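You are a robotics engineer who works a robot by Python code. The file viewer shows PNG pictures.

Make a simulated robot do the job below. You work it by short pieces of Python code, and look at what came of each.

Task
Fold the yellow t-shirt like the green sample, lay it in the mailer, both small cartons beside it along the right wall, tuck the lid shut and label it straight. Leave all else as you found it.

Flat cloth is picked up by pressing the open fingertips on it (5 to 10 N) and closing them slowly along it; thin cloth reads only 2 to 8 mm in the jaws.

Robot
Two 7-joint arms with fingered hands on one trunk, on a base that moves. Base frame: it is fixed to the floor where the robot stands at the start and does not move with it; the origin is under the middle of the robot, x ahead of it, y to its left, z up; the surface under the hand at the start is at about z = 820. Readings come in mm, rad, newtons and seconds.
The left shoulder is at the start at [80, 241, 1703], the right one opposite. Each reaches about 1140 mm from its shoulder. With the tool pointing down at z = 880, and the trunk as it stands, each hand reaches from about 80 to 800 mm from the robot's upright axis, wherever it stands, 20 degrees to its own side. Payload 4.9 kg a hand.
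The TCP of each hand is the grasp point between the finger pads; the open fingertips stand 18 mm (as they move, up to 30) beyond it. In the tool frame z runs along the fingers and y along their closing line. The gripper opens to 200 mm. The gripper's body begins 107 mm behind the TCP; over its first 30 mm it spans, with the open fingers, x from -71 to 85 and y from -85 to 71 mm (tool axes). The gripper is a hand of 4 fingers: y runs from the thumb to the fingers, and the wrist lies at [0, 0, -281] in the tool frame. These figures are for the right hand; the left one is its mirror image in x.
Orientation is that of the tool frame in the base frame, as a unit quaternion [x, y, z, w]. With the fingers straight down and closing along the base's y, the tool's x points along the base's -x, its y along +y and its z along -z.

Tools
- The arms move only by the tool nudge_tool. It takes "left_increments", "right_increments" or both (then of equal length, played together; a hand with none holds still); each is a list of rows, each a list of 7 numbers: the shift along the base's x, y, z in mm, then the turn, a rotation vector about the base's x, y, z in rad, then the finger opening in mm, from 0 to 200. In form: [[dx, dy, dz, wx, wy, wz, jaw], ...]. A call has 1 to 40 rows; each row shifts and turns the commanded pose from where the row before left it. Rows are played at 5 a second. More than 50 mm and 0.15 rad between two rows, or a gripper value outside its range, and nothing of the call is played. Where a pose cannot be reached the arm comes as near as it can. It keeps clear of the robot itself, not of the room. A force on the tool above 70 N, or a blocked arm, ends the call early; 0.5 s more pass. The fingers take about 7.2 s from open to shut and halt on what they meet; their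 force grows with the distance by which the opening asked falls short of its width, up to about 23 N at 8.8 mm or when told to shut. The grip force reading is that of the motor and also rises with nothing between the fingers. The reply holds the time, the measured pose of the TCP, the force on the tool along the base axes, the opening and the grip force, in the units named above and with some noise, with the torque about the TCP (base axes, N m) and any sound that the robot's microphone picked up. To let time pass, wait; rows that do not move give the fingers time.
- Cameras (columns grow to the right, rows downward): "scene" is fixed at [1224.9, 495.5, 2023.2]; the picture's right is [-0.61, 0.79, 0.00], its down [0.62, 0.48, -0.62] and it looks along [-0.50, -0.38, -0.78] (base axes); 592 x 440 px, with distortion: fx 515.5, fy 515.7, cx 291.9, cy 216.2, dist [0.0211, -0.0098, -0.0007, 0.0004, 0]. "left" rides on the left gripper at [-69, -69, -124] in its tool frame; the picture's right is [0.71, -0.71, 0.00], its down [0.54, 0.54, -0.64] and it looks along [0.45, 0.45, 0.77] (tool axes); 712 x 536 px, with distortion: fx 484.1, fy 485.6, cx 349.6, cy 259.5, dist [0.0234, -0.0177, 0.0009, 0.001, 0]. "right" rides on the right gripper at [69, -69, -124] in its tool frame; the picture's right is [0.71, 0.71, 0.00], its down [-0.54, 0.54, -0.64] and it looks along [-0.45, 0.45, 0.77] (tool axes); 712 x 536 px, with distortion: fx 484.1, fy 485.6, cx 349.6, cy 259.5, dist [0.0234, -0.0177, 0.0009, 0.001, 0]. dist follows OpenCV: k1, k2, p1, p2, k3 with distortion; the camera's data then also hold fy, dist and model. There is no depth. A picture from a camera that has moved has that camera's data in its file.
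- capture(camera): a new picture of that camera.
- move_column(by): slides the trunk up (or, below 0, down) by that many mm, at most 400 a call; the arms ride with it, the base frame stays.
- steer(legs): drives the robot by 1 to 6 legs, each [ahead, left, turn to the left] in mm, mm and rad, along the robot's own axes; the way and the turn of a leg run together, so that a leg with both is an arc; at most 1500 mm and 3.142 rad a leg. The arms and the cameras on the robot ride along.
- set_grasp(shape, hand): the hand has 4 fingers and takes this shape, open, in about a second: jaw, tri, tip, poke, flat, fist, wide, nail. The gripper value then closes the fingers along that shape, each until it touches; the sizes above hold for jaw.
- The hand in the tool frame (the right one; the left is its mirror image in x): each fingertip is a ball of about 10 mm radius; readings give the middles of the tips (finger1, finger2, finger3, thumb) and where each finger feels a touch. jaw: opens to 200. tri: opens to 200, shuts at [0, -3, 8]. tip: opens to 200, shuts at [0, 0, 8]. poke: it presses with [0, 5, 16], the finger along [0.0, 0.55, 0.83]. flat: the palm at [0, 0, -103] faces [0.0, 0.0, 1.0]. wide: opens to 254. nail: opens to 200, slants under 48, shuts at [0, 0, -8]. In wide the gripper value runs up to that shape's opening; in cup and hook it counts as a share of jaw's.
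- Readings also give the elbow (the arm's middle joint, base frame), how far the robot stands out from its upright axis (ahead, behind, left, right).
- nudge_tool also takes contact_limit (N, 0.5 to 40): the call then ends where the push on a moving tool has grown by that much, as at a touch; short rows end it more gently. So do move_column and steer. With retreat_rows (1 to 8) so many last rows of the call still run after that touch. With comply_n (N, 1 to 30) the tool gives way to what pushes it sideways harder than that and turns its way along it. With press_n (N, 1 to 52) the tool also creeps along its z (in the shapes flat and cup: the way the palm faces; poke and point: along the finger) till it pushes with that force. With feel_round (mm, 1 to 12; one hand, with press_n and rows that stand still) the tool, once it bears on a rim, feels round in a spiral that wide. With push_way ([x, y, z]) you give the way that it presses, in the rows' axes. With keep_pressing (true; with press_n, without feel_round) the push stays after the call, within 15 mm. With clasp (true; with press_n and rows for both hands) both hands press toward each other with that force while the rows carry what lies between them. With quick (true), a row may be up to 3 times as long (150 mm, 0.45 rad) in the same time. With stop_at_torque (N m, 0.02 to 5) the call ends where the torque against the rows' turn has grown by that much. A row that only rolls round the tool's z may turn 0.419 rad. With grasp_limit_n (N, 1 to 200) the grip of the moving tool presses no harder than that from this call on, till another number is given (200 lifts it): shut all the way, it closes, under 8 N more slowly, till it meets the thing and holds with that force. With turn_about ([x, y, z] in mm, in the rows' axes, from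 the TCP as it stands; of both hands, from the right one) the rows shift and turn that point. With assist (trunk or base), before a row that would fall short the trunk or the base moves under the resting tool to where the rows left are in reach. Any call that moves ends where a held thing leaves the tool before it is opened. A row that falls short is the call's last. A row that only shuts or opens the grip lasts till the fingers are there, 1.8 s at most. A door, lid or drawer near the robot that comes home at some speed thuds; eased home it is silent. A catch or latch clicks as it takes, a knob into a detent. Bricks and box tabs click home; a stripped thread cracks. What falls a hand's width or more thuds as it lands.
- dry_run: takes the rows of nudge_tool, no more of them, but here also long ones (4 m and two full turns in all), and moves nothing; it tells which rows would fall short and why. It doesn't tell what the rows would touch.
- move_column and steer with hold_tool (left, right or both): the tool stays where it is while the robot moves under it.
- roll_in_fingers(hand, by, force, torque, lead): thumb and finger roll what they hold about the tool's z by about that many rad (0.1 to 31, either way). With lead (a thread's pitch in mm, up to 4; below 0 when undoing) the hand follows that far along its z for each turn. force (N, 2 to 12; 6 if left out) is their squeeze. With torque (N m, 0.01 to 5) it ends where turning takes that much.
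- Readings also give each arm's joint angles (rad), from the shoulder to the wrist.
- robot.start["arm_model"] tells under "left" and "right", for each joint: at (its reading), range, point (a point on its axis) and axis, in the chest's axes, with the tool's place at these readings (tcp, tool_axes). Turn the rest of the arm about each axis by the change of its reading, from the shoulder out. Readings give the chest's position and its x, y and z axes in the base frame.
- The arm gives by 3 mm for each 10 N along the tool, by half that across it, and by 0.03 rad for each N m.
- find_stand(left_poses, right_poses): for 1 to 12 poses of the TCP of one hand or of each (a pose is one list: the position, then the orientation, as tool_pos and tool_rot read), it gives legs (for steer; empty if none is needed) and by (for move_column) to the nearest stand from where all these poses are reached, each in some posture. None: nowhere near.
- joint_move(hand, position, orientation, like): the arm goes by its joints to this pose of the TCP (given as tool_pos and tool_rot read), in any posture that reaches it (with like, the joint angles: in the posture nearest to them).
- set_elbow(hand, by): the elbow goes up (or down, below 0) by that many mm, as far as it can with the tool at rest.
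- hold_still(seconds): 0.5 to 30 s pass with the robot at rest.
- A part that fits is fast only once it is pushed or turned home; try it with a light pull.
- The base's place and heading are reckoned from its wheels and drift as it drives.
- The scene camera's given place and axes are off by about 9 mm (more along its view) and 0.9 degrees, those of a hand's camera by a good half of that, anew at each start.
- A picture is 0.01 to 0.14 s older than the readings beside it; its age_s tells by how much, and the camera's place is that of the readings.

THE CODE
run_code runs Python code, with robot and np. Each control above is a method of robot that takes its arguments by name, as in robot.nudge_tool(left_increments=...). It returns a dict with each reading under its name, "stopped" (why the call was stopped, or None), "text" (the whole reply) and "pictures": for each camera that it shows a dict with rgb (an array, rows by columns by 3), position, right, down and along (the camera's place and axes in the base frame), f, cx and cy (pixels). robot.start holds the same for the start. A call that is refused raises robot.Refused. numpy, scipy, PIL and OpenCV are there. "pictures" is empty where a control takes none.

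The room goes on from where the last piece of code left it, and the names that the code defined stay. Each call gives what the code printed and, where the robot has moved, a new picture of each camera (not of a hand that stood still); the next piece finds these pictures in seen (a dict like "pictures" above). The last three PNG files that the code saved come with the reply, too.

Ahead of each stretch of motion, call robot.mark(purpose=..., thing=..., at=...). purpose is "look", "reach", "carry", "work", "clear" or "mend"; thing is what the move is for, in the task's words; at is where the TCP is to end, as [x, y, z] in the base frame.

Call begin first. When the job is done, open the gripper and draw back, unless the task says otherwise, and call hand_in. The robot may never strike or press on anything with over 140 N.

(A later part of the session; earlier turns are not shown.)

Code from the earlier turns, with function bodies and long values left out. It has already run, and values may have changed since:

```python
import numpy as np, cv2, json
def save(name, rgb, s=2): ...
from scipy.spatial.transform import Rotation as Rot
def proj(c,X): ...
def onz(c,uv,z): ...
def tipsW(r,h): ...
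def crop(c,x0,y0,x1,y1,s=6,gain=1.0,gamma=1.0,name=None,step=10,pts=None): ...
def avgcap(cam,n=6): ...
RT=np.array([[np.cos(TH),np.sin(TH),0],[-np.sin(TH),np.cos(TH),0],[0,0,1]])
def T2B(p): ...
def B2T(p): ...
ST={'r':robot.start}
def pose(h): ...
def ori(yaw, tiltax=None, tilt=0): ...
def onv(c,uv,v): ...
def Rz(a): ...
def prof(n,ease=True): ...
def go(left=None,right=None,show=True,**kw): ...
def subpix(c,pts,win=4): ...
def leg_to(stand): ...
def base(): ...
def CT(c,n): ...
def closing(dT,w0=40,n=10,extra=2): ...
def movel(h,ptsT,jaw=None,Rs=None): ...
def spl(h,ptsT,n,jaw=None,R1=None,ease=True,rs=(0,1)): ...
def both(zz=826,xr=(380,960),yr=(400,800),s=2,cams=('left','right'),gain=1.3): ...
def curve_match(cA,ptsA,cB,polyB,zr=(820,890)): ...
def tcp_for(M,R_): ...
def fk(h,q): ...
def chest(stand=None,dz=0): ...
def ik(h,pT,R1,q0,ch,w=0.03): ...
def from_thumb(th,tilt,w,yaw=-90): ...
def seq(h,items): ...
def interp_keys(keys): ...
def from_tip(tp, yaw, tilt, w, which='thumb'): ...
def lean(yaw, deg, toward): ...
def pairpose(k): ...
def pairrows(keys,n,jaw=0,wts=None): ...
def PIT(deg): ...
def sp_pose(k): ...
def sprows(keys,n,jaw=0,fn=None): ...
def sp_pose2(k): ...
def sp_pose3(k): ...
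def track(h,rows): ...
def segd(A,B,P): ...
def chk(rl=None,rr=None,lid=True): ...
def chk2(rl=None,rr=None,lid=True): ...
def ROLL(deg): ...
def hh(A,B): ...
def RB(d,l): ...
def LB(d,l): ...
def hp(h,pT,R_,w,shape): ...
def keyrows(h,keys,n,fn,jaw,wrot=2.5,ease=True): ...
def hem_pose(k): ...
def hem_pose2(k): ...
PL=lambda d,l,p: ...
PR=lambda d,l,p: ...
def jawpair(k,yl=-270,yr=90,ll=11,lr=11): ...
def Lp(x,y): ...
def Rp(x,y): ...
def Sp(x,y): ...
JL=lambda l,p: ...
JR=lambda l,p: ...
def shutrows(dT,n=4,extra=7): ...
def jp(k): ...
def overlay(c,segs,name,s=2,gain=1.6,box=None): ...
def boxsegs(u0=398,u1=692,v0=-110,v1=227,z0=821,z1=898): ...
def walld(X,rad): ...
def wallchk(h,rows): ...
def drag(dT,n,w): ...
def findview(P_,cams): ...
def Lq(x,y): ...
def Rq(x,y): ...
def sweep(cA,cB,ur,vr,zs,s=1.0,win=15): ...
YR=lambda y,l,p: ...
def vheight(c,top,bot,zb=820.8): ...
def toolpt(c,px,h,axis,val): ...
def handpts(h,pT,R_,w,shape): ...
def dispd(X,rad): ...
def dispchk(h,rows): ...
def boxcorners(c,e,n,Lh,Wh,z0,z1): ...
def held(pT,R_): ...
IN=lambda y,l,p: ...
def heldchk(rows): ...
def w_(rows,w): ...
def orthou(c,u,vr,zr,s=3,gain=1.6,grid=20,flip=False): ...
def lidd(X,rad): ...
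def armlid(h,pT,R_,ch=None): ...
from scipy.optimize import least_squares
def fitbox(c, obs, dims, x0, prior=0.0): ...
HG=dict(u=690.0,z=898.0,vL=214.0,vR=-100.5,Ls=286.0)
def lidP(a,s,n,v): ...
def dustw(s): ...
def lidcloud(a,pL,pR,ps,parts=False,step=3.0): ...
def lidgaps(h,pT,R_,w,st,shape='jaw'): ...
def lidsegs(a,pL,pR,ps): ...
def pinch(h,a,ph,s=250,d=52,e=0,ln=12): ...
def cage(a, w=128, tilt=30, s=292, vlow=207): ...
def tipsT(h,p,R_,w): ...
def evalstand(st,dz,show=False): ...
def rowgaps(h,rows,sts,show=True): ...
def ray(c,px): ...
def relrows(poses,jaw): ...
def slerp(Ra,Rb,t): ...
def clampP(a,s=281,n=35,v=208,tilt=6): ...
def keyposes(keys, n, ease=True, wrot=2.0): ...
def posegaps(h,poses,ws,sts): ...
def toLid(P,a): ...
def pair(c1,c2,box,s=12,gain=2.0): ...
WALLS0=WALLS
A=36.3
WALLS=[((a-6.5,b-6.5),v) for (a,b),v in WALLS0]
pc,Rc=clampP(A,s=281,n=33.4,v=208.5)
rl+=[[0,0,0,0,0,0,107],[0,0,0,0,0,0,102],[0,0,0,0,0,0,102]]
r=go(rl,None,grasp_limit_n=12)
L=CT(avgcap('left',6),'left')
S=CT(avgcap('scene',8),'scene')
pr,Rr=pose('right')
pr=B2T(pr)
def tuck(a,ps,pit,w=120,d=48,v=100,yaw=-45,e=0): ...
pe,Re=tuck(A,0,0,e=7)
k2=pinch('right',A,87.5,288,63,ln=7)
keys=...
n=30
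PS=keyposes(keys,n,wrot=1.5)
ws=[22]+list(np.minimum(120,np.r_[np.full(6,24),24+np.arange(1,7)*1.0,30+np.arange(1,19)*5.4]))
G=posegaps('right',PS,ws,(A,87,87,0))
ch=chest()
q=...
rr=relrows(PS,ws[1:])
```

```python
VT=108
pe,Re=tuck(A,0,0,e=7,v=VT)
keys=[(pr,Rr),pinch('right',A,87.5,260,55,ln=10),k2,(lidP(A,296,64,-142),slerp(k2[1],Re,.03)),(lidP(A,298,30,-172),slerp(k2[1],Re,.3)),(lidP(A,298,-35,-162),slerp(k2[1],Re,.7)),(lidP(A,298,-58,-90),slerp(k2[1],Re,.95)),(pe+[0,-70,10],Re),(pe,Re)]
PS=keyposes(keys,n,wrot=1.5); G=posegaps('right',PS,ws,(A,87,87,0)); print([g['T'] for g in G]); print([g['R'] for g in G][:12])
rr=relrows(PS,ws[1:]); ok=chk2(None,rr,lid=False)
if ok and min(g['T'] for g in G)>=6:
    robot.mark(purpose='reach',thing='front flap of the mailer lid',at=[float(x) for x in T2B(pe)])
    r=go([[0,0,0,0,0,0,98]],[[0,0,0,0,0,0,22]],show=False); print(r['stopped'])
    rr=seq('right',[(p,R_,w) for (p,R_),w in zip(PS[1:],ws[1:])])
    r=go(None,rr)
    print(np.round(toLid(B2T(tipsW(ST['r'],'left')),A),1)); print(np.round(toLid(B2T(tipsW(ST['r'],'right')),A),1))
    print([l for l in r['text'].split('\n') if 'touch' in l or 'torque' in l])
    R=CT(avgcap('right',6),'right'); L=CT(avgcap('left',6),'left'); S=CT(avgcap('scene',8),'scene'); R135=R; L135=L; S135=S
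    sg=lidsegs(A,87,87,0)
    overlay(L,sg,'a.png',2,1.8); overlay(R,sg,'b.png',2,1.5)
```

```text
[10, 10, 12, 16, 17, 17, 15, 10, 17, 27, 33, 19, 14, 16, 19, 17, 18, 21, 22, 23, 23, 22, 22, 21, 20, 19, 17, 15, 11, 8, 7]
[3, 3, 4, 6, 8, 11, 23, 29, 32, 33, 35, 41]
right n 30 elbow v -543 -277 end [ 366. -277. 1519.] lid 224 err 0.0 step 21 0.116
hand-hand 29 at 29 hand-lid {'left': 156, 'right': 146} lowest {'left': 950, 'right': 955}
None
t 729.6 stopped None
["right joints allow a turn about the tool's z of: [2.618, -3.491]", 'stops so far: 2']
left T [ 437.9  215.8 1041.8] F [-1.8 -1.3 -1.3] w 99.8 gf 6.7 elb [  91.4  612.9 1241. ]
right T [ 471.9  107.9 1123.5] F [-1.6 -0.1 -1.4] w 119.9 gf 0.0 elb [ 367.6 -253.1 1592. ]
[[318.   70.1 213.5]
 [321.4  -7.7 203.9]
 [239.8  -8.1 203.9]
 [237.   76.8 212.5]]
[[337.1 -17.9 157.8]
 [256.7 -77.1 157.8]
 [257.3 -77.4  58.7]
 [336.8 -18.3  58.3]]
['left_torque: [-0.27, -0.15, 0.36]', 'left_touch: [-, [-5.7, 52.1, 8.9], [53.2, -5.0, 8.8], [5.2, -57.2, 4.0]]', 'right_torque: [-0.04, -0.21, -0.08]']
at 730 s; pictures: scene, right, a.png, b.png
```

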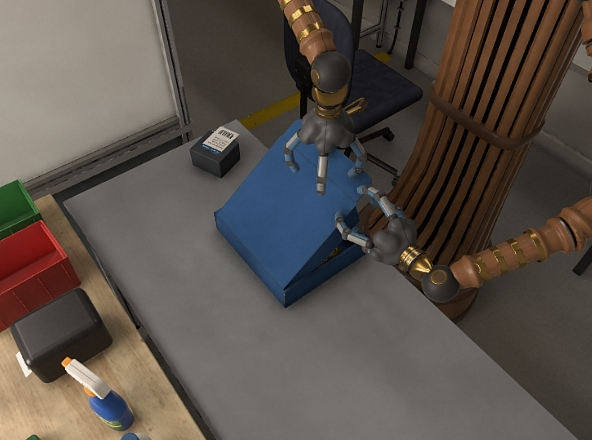

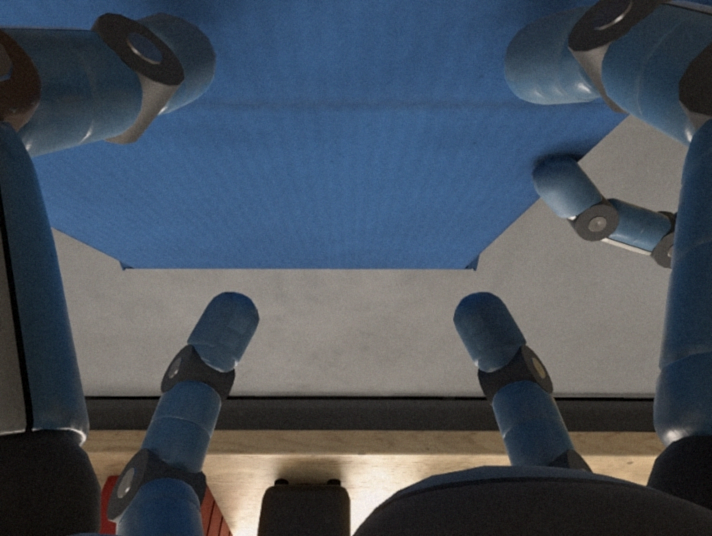

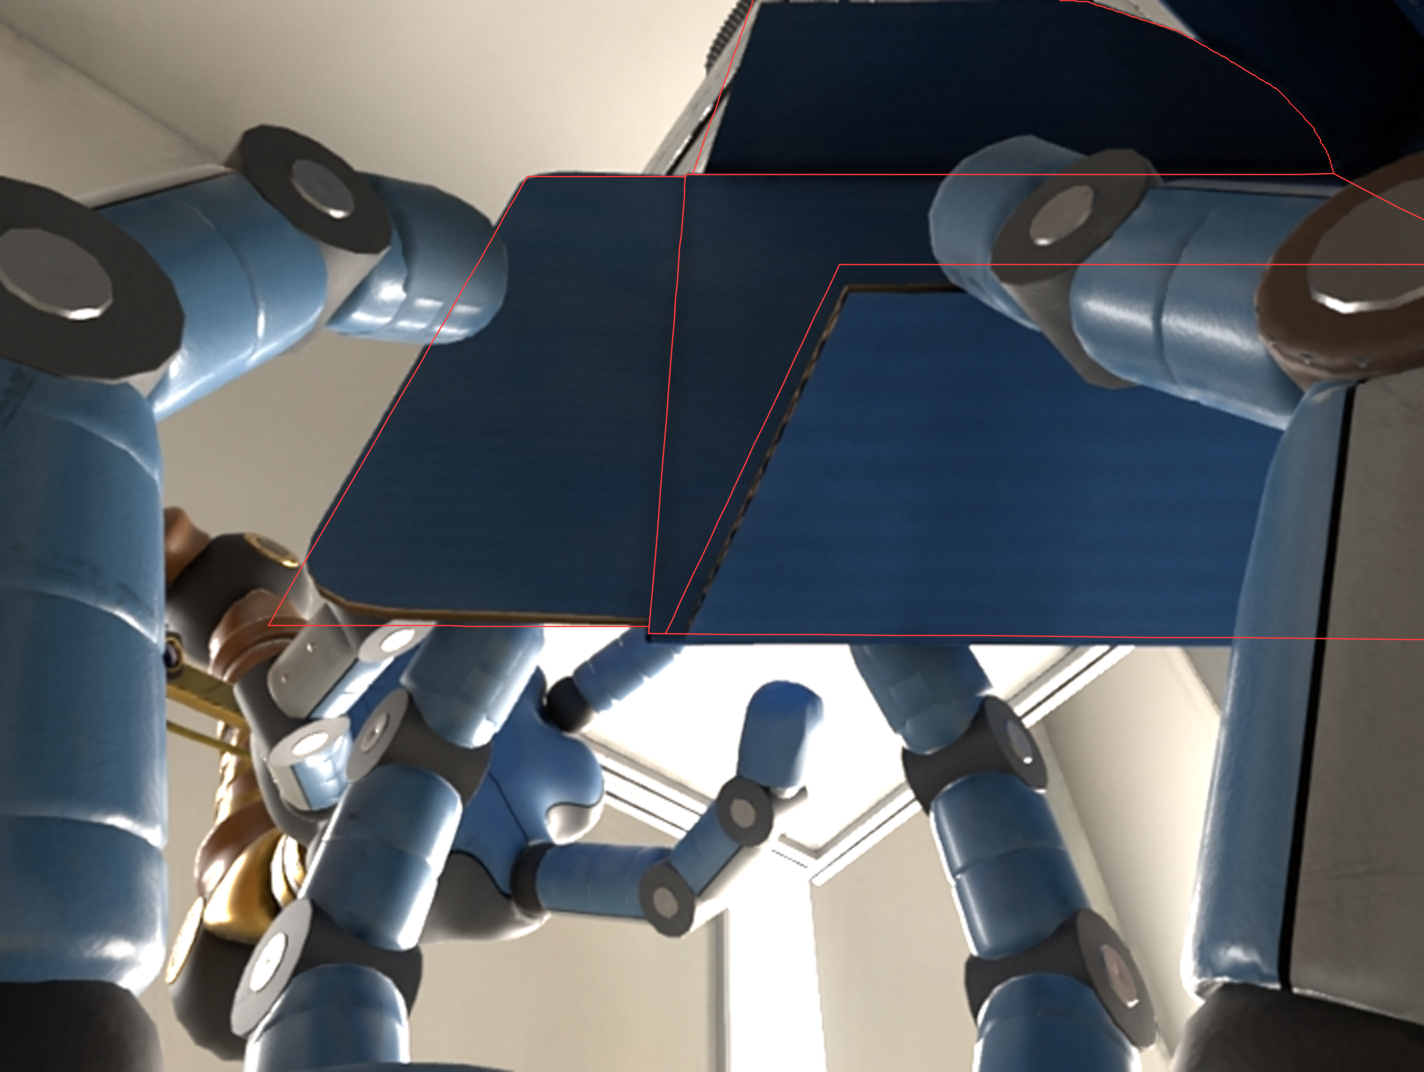

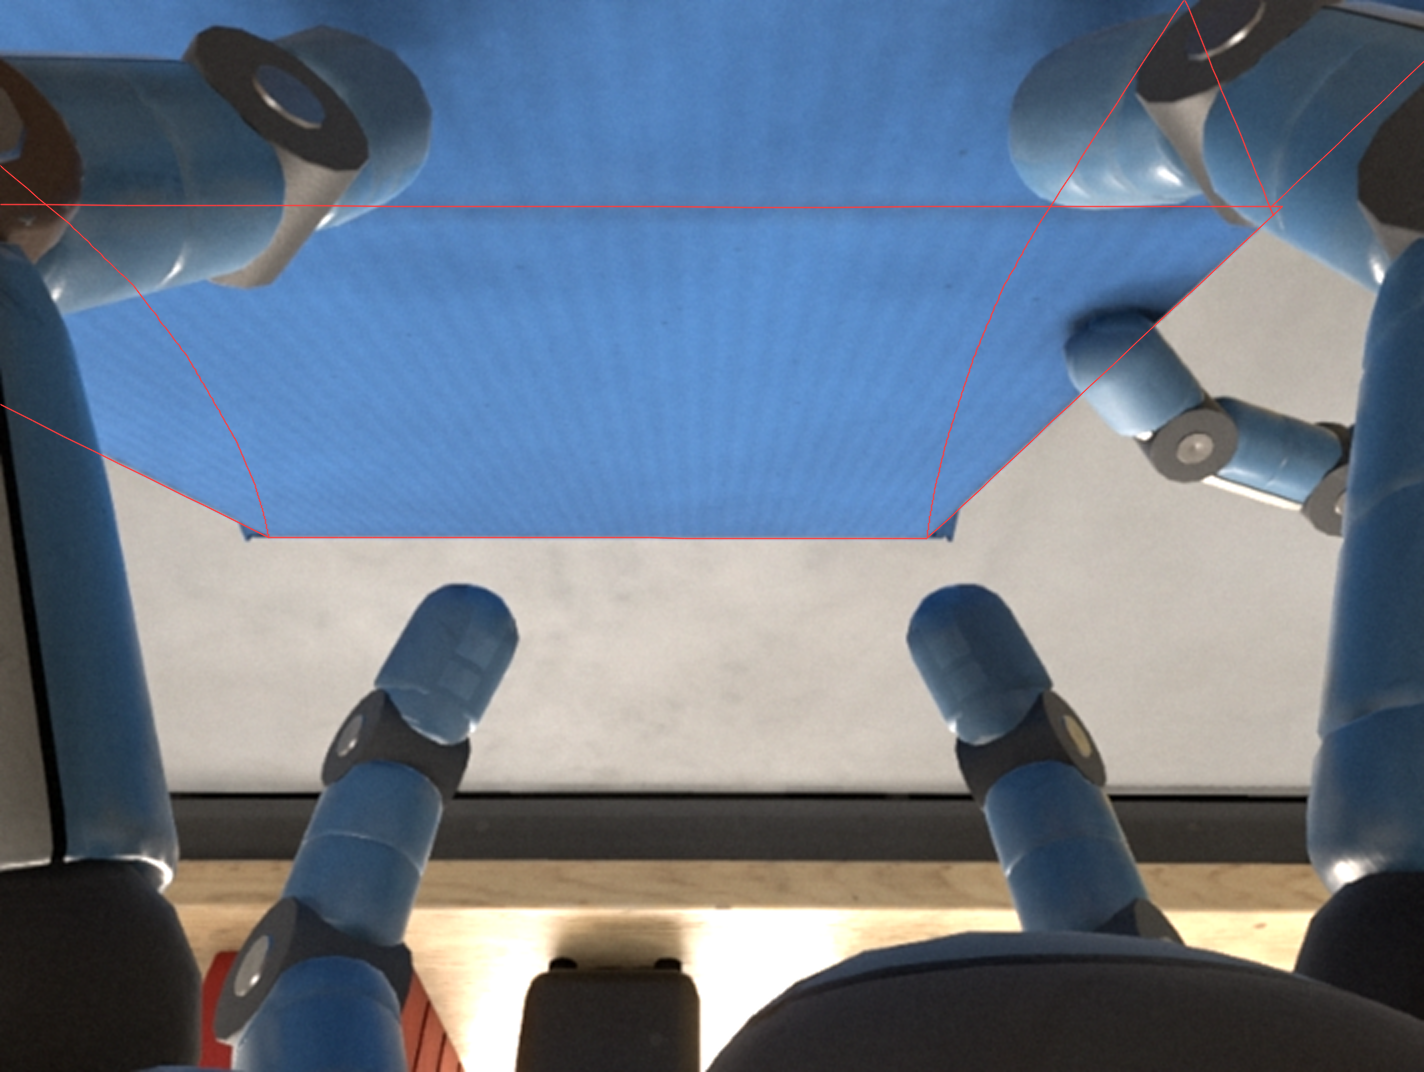

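```python
n=18; q=prof(n); PSI=110*q
poses=[(B2T(pose('right')[0]),pose('right')[1]),tuck(A,0,0,d=56,e=4,v=VT)]+[tuck(A,ps,-2.3*k,d=61-18*k,v=VT) for ps,k in zip(PSI,q)]
G=posegaps('right',poses[2:],[120]*(n+1),[(A,87,87,ps) for ps in PSI]); print([g['T'] for g in G]); print([g['lid'] for g in G])
rr=relrows(poses,120); ok=chk2(None,rr,lid=False)
if ok:
    robot.mark(purpose='work',thing='front flap of the mailer lid',at=[float(x) for x in T2B(poses[-1][0])])
    r=go(None,rr)
    print(np.round(toLid(B2T(tipsW(ST['r'],'left')),A),1)); print(np.round(toLid(B2T(tipsW(ST['r'],'right')),A),1))
    print([l for l in r['text'].split('\n') if 'touch' in l or 'torque' in l])
    R=CT(avgcap('right',6),'right'); L=CT(avgcap('left',6),'left'); S=CT(avgcap('scene',8),'scene'); R136=R; L136=L; S136=S
    sg=lidsegs(A,87,87,110)
    overlay(L,sg,'a.png',2,1.8); overlay(R,sg,'b.png',2,1.5); overlay(S,sg,'c.png',4,1.4,box=(180,80,440,330))
```

```text
[0, 0, 0, 0, 0, 0, 0, 0, 0, 0, 0, 0, 0, 0, 0, 0, 0, 0, 0]
[52, 51, 49, 42, 36, 29, 24, 18, 14, 9, 6, 3, 1, -1, -2, -2, -2, -1, 0]
right n 20 elbow v -252 -233 end [ 376. -233. 1529.] lid 205 err 0.0 step 9 0.004
hand-hand 14 at 19 hand-lid {'left': 156, 'right': 139} lowest {'left': 950, 'right': 1021}
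t 733.6 stopped stopped in row 19 (left hand): the held thing left the tool; the commanded pose is now the measured one
["right joints allow a turn about the tool's z of: [2.443, -3.491]", 'stops so far: 2', 'stopped in row 19 (left hand): the held thing left the tool; the commanded pose is now the measured one']
left T [ 437.7  216.  1042.1] F [-1.9 -0.3  0.6] w 97.0 gf 0.1 elb [  89.7  611.5 1240. ]
right T [ 472.   108.3 1042.6] F [-1.4 -0.9 -0.2] w 119.9 gf 0.1 elb [ 374.4 -234.9 1535. ]
[[321.2  73.  211.9]
 [320.6  -6.8 203.4]
 [241.2  -7.8 203.6]
 [238.6  73.3 212.4]]
[[291.7  45.9 157. ]
 [207.5  -9.2 158.3]
 [208.2 -10.3  59.2]
 [290.6  44.6  58.4]]
['left_torque: [0.05, -0.57, 0.48]', 'right_torque: [-0.02, 0.17, 0.08]', 'right_touch: [[72.1, 4.9, 19.6], -, -, [-5.1, -75.7, 19.0]]']
at 734 s; pictures: scene, right, a.png, b.png, c.png
```

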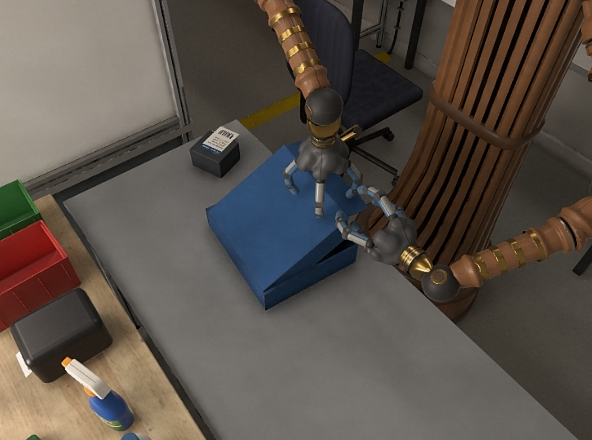

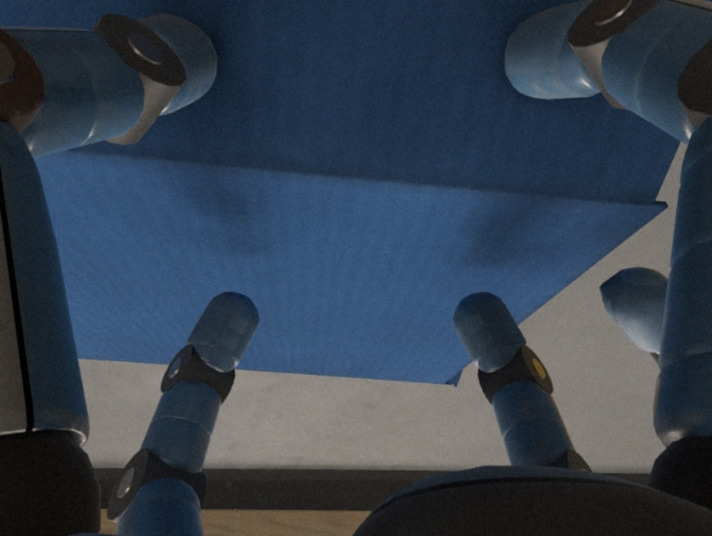

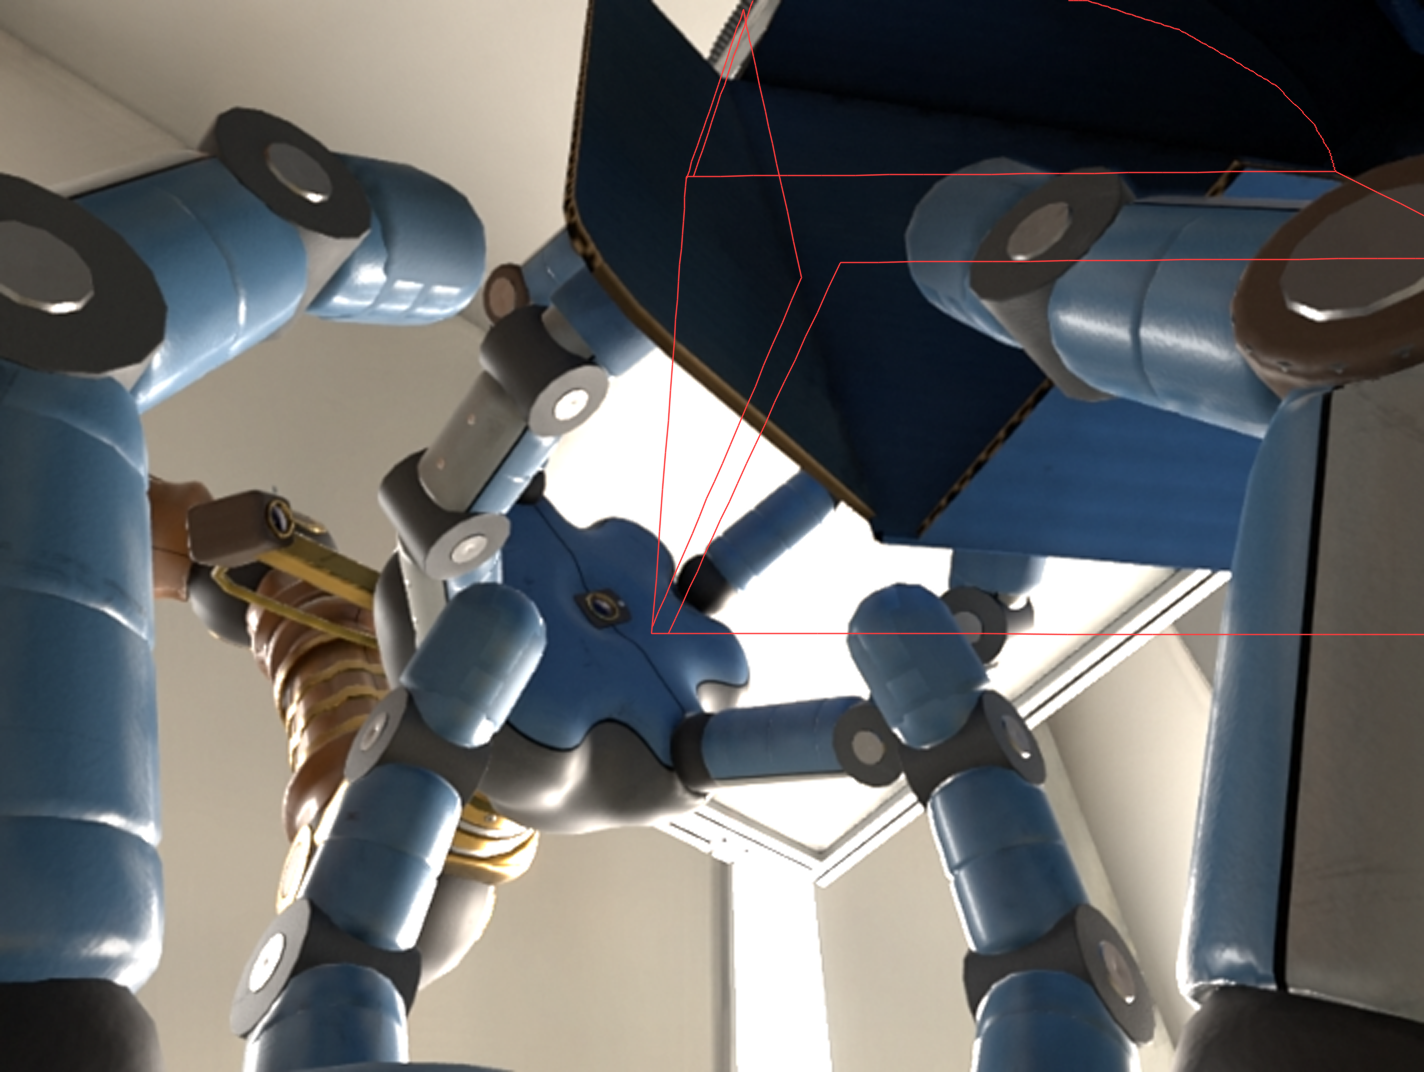

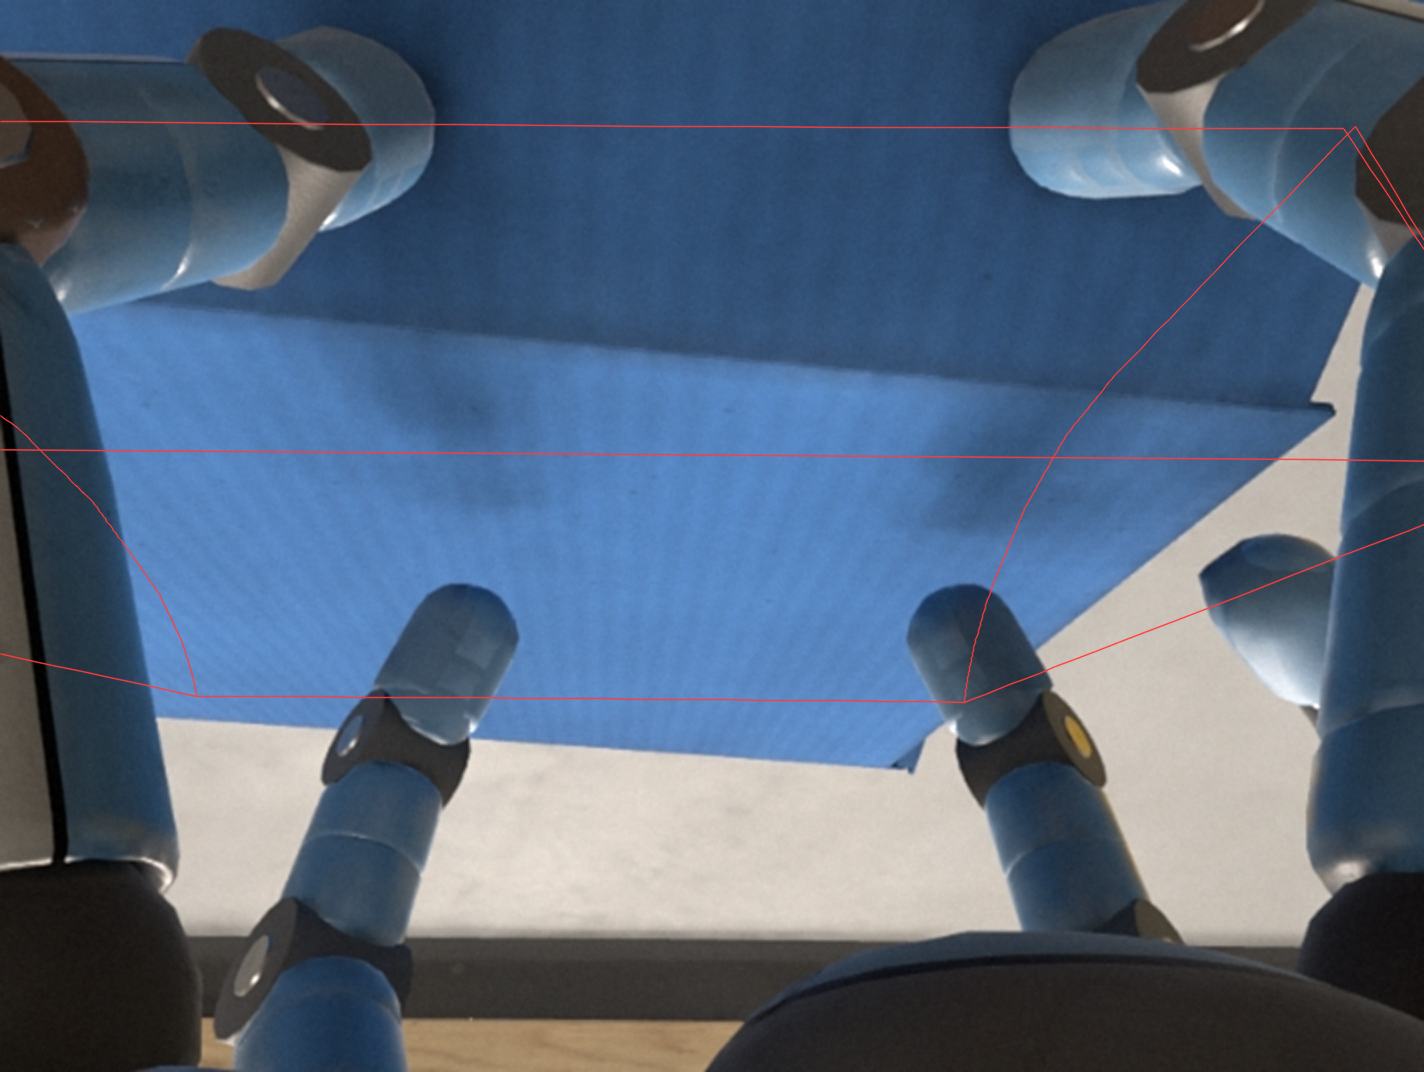

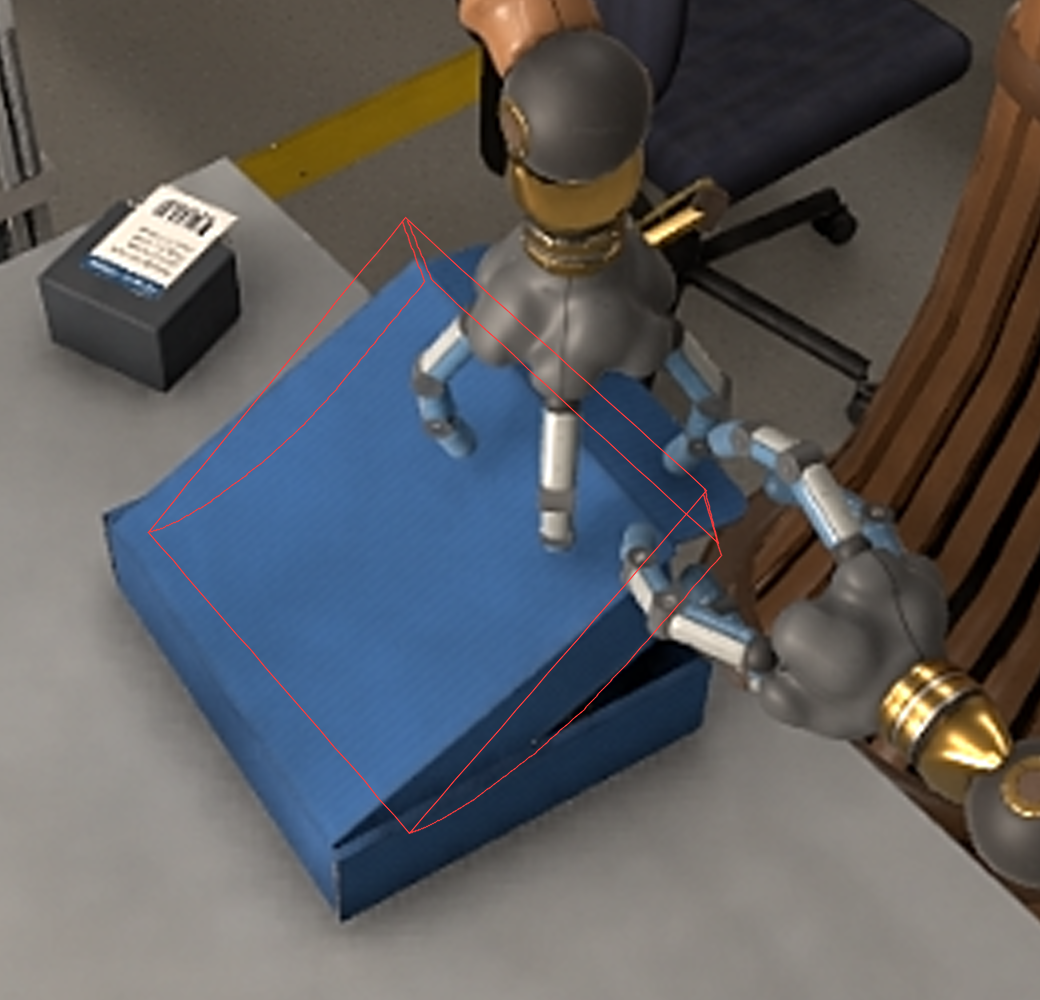

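```python
BX=dict(t=np.zeros(3),yaw=0.0); BC=np.array([540.,57,0])
def bx(P,b=None):
    b=b or BX; P=np.asarray(P,float); return Rot.from_euler('z',b['yaw'],degrees=True).apply((P-BC).reshape(-1,3)).reshape(P.shape)+BC+b['t']
def xb(P,b=None):
    b=b or BX; P=np.asarray(P,float); return Rot.from_euler('z',-b['yaw'],degrees=True).apply((P-BC-b['t']).reshape(-1,3)).reshape(P.shape)+BC
def bxR(R_,b=None): return Rot.from_euler('z',(b or BX)['yaw'],degrees=True)*R_
def bsegs():
    sg=[]; C=[(391.5,-113.5),(685.5,-113.5),(685.5,227),(391.5,227)]
    for i in range(4):
        a,b=C[i],C[(i+1)%4]; sg+=[(np.r_[a,898],np.r_[b,898]),(np.r_[a,820.8],np.r_[b,820.8]),(np.r_[a,820.8],np.r_[a,898])]
    return sg
def allsegs(a,ps,ph=88): return [(bx(p),bx(q)) for p,q in lidsegs(a,ph,ph,ps)+bsegs()]
def tk(a,ps,d,v,o=0): c,s_=np.cos(np.radians(ps)),np.sin(np.radians(ps)); return lidP(a,HG['Ls']+d*c+o*s_,d*s_-o*c,v)
def linres(c,Pa,Pb,px):
    a,b=proj(c,np.array([Pa,Pb])); d=(b-a)/np.linalg.norm(b-a); return (px[0]-a[0])*d[1]-(px[1]-a[1])*d[0]
def f(x):
    b=dict(t=np.array([x[0],x[1],0]),yaw=x[2]); a,ps=x[3],x[4]; r=[]
    for c,P,px,w in ((S,(685.5,227,820.8),(265.4,309.9),2),(S,(685.5,-113.5,898),(205.6,208.1),2),(S,(391.5,227,820.8),(355.4,260.1),2),(R,(685.5,227,898),(456,386),1),(R,lidP(a,289,-1.3,214.5),(667,205),1),(L,lidP(a,289,-1.3,214.5),(437,270),1),(L,lidP(a,258.5,66.5,217),(620,80),.5),(L,lidP(a,288,1.3,-97),(367,40),1)):
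        r+=list(w*(proj(c,bx(P,b)[None])[0]-px))
    r.append(linres(R,bx(lidP(a,289,-1.3,0),b),bx(lidP(a,289,-1.3,200),b),(75,152)))
    r.append(linres(L,bx(tk(a,ps,0,208),b),bx(tk(a,ps,50,208),b),(320,160)))
    r.append(linres(L,bx(tk(a,ps,71,180),b),bx(tk(a,ps,71,0),b),(290,50)))
    return np.array(r)
s=least_squares(f,[30,-20,-6,28,45]); print(np.round(s.x,1),np.round(s.fun,1))
BX.update(t=np.array([s.x[0],s.x[1],0]),yaw=s.x[2]); A,PSI_=s.x[3:5]
print(np.round(toLid(xb(B2T(tipsW(ST['r'],'left'))),A),1)); print(np.round(toLid(xb(B2T(tipsW(ST['r'],'right'))),A),1))
sg=allsegs(A,PSI_); overlay(L,sg,'a.png',2,1.8); overlay(R,sg,'b.png',2,1.5); overlay(S,sg,'c.png',4,1.4,box=(180,80,440,330))
```

```text
[ 29.2 -11.7  -5.3  26.5  33.8] [ 0.2 -0.4 -0.7 -0.6 -1.1  1.2  1.9 -2.2  2.2  3.5  1.8 -4.2  0.7  0.4
 -3.8 -1.9  3.2  2.1 -4.1]
[[368.1  36.5 205.6]
 [353.3 -42.3 201.5]
 [275.3 -29.6 207.7]
 [287.1  51.  212.2]]
[[330.   12.6 154.6]
 [238.2 -27.  165.1]
 [230.5 -32.3  66.5]
 [320.6   7.5  56.6]]
at 734 s; pictures: a.png, b.png, c.png
```

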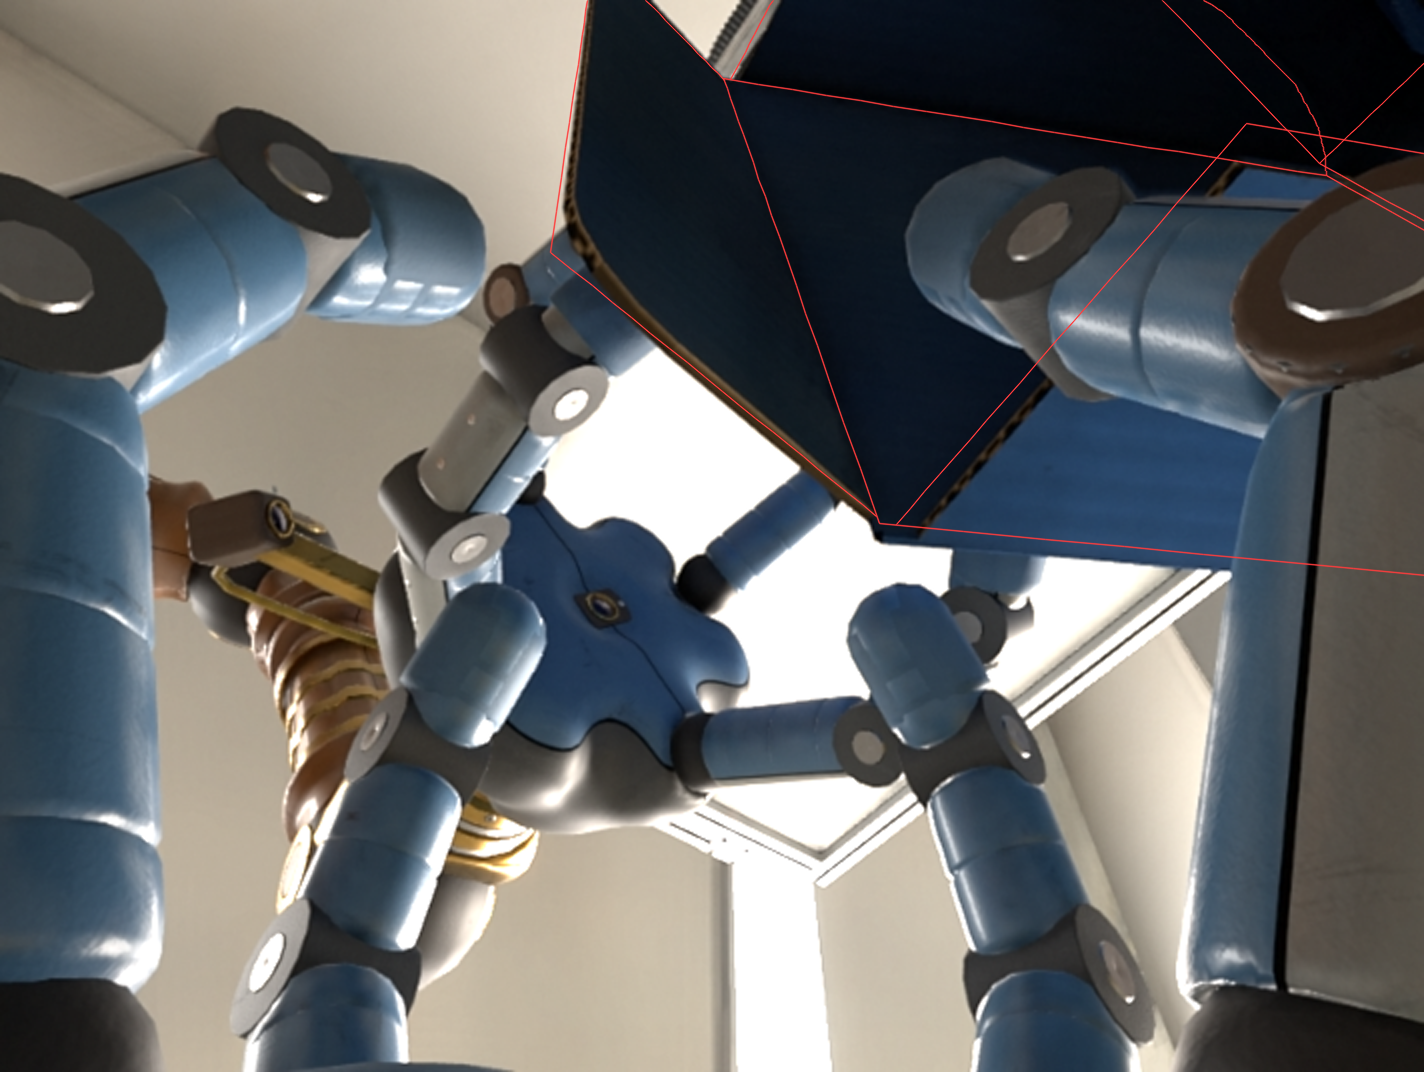

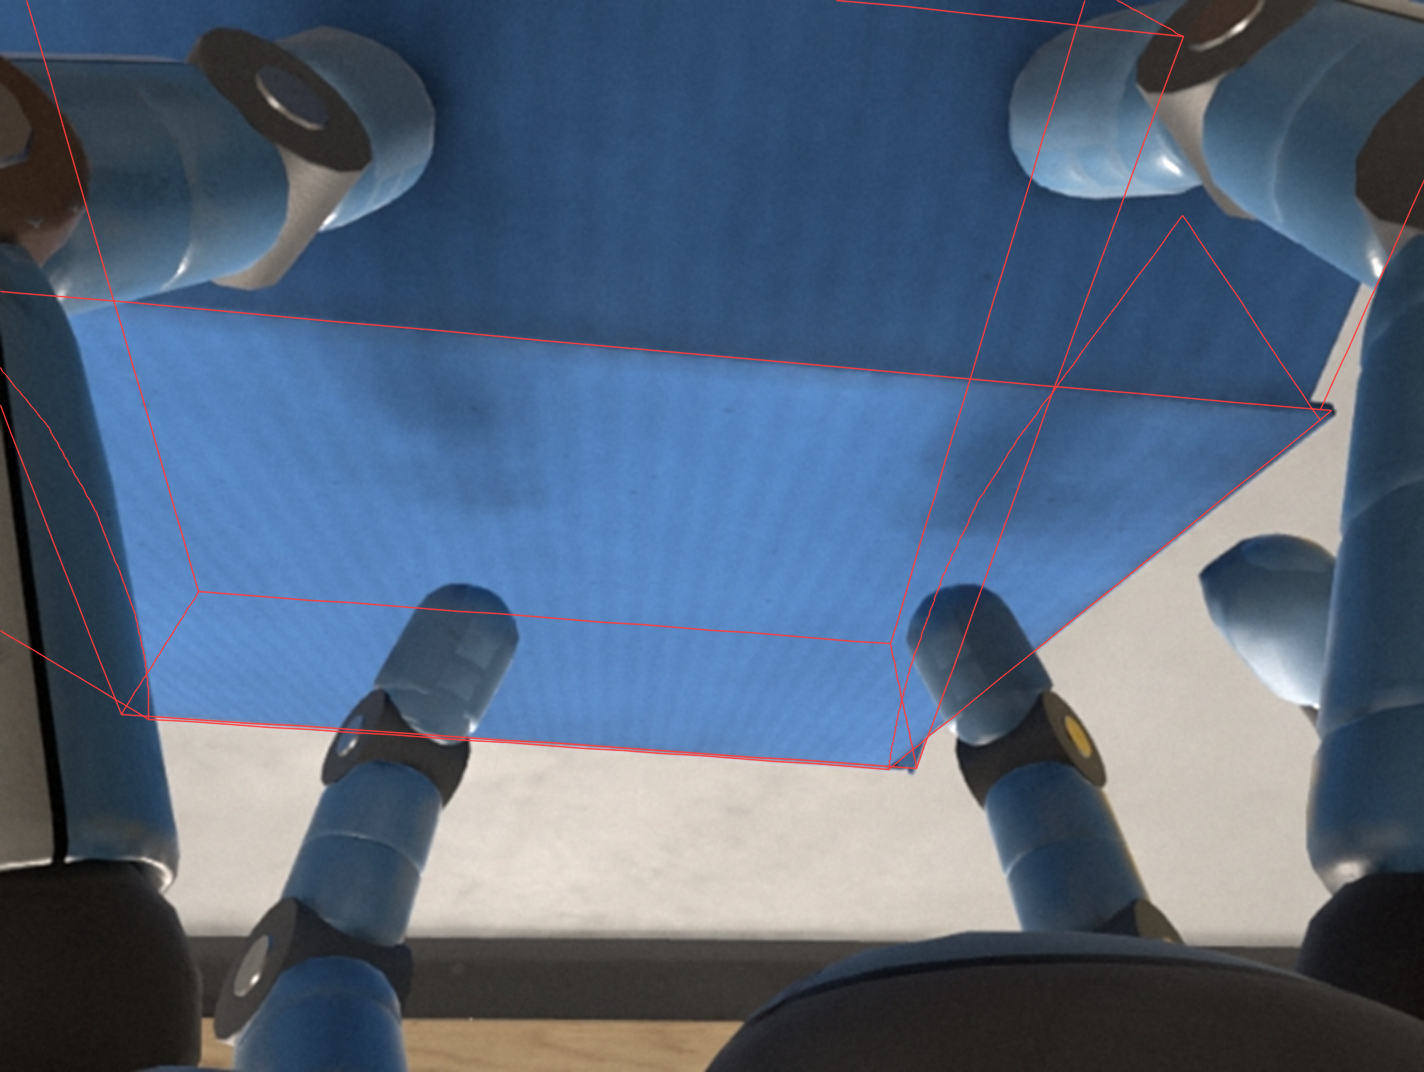

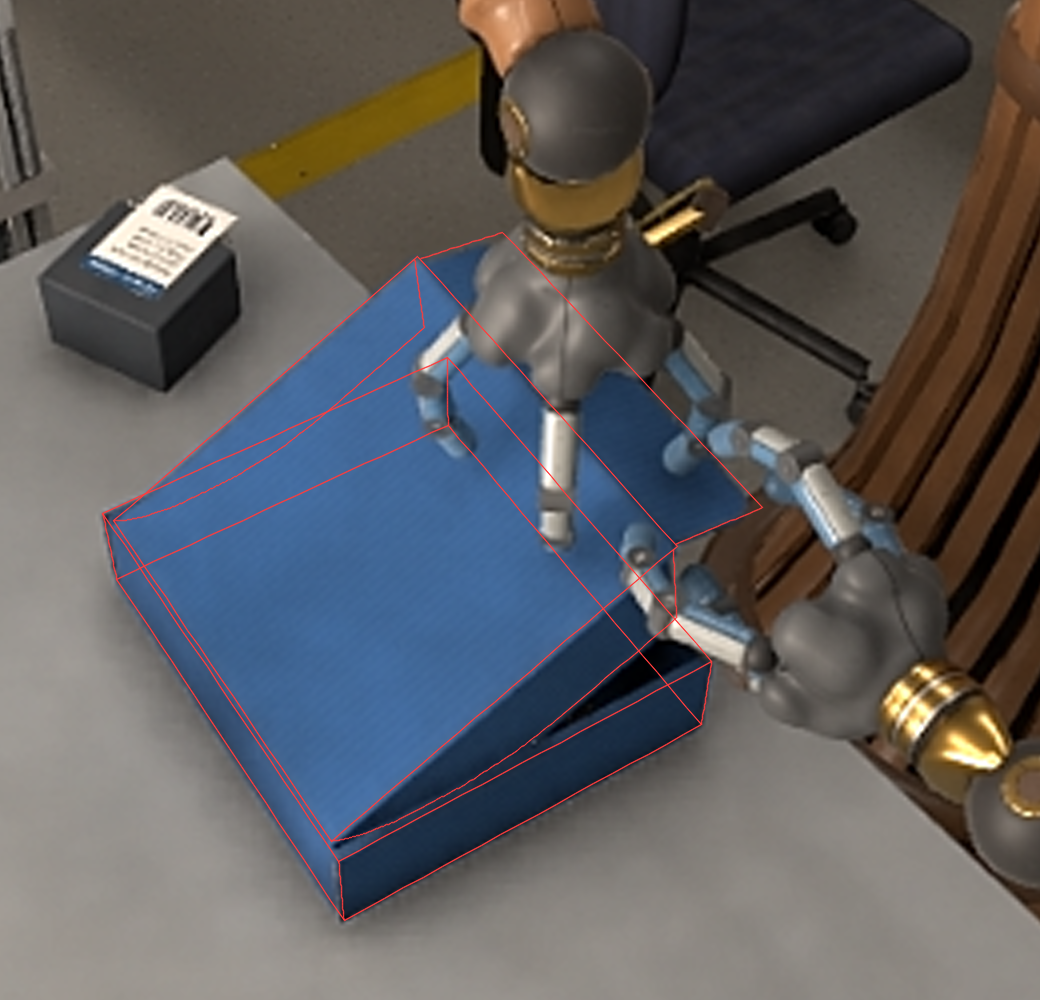

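```python
def W_(pose_): return bx(pose_[0]),bxR(pose_[1])
def gapsW(h,poses,ws,sts):
    return posegaps(h,[(xb(p),Rot.from_euler('z',-BX['yaw'],degrees=True)*R_) for p,R_ in poses],ws,sts)
def cur(h): p,R_=pose(h); return B2T(p),R_
def lidtips(h,a=None): return np.round(toLid(xb(B2T(tipsW(ST['r'],h))),A if a is None else a),1)
A=26.7
p0,R0_=cur('left'); c1=W_(clampP(A,s=258,n=33.4,v=240)); c2=W_(clampP(A,s=256,n=33.4,v=207.5))
keys=[(p0,R0_),(p0+[2,24,-2],slerp(R0_,c1[1],.1)),((p0+c1[0])/2+[0,16,0],slerp(R0_,c1[1],.55)),c1,((c1[0]+c2[0])/2,c2[1]),c2]
n=14; PS=keyposes(keys,n,wrot=1.0); ws=[97,97,100,105,110,115,120,124,124,124,122,120,118,116,114]
G=gapsW('left',PS,ws,(A,88,88,34))
for g,w in zip(G,ws): print(w,g)
rl=relrows(PS,ws[1:]); print(chk2(rl,None,lid=False))
```

```text
97 {'lid': 18, 'L': 9, 'R': 298, 'T': 9, 'wall': 62}
97 {'lid': 17, 'L': 10, 'R': 304, 'T': 9, 'wall': 64}
100 {'lid': 20, 'L': 12, 'R': 313, 'T': 14, 'wall': 64}
105 {'lid': 24, 'L': 16, 'R': 321, 'T': 19, 'wall': 64}
110 {'lid': 26, 'L': 16, 'R': 324, 'T': 21, 'wall': 61}
115 {'lid': 26, 'L': 16, 'R': 326, 'T': 23, 'wall': 54}
120 {'lid': 26, 'L': 17, 'R': 327, 'T': 27, 'wall': 46}
124 {'lid': 24, 'L': 19, 'R': 326, 'T': 34, 'wall': 37}
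124 {'lid': 21, 'L': 20, 'R': 326, 'T': 36, 'wall': 29}
124 {'lid': 19, 'L': 18, 'R': 325, 'T': 28, 'wall': 22}
122 {'lid': 17, 'L': 15, 'R': 324, 'T': 24, 'wall': 19}
120 {'lid': 10, 'L': 9, 'R': 315, 'T': 18, 'wall': 15}
118 {'lid': 4, 'L': 4, 'R': 304, 'T': 11, 'wall': 13}
116 {'lid': 3, 'L': 1, 'R': 296, 'T': 9, 'wall': 8}
114 {'lid': 2, 'L': 1, 'R': 291, 'T': 8, 'wall': 6}
left n 14 elbow v 543 615 end [ 174.  543. 1232.] lid 209 err 0.0 step 13 0.031
hand-hand 21 at 0 hand-lid {'left': 104, 'right': 143} lowest {'left': 893, 'right': 1022}
True
at 734 s; pictures: scene
```

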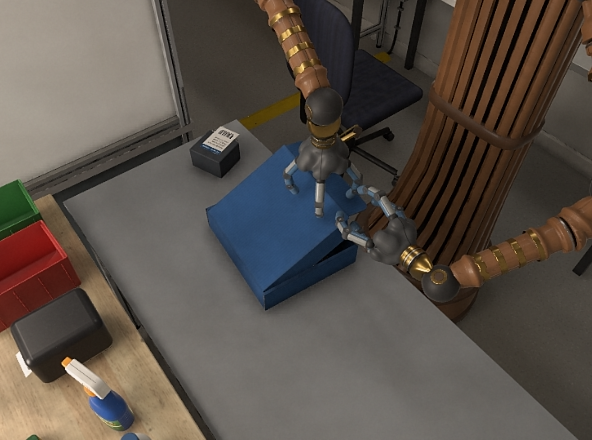

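```python
c1=W_(clampP(A,s=261,n=33.2,v=240)); c2=W_(clampP(A,s=260,n=33.2,v=207))
keys=[(p0,R0_),(p0+[2,24,-2],slerp(R0_,c1[1],.1)),((p0+c1[0])/2+[0,16,0],slerp(R0_,c1[1],.55)),c1,((c1[0]+c2[0])/2,c2[1]),c2]
PS=keyposes(keys,n,wrot=1.0); ws=[97,97,100,105,110,115,120,124,124,124,124,124,121,121,118]
G=gapsW('left',PS,ws,(A,88,88,34)); print(G[-4:])
rl=relrows(PS,ws[1:])+[[0,0,0,0,0,0,w] for w in (110,102,92,92)]
robot.mark(purpose='mend',thing='left side of the mailer lid',at=[float(x) for x in T2B(c2[0])])
r=go(rl,None,grasp_limit_n=24)
print(lidtips('left')); print(lidtips('right'))
print([l for l in r['text'].split('\n') if 'touch' in l or 'torque' in l])
R=CT(avgcap('right',6),'right'); L=CT(avgcap('left',6),'left'); S=CT(avgcap('scene',8),'scene'); R137=R; L137=L; S137=S
sg=allsegs(A,PSI_); overlay(L,sg,'a.png',2,1.8); overlay(R,sg,'b.png',2,1.5); overlay(S,sg,'c.png',4,1.4,box=(180,80,440,330))
```

```text
[{'lid': 10, 'L': 10, 'R': 314, 'T': 20, 'wall': 15}, {'lid': 5, 'L': 5, 'R': 303, 'T': 14, 'wall': 13}, {'lid': 5, 'L': 2, 'R': 295, 'T': 14, 'wall': 8}, {'lid': 4, 'L': 2, 'R': 291, 'T': 12, 'wall': 7}]
t 739.6 stopped None
["left joints allow a turn about the tool's z of: [3.84, -2.618]", 'stops so far: 2']
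left T [480.7 211.6 989.3] F [-2.4 -0.5 -0.7] w 95.2 gf 9.3 elb [ 163.1  548.2 1232. ]
right T [ 472.2  107.9 1043.5] F [ 1.5  1.2 -1.4] w 119.1 gf 0.1 elb [ 374.9 -236.9 1535. ]
[[289.4  63.5 212.7]
 [295.9  -3.4 204.1]
 [221.1  -7.4 204.2]
 [216.2  77.2 210.3]]
[[327.7  12.5 154.2]
 [238.5 -26.8 164.7]
 [230.8 -31.9  66.1]
 [320.9   8.   56.3]]
['left_torque: [-0.18, -0.17, 0.41]', 'left_touch: [-, [-1.2, 43.5, 8.4], [51.7, -4.2, 8.4], [5.1, -58.2, 3.0]]', 'right_torque: [-0.16, 0.53, -0.02]', 'right_touch: [[69.0, 6.1, 19.1], -, -, -]']
at 740 s; pictures: scene, left, a.png, b.png, c.png
```

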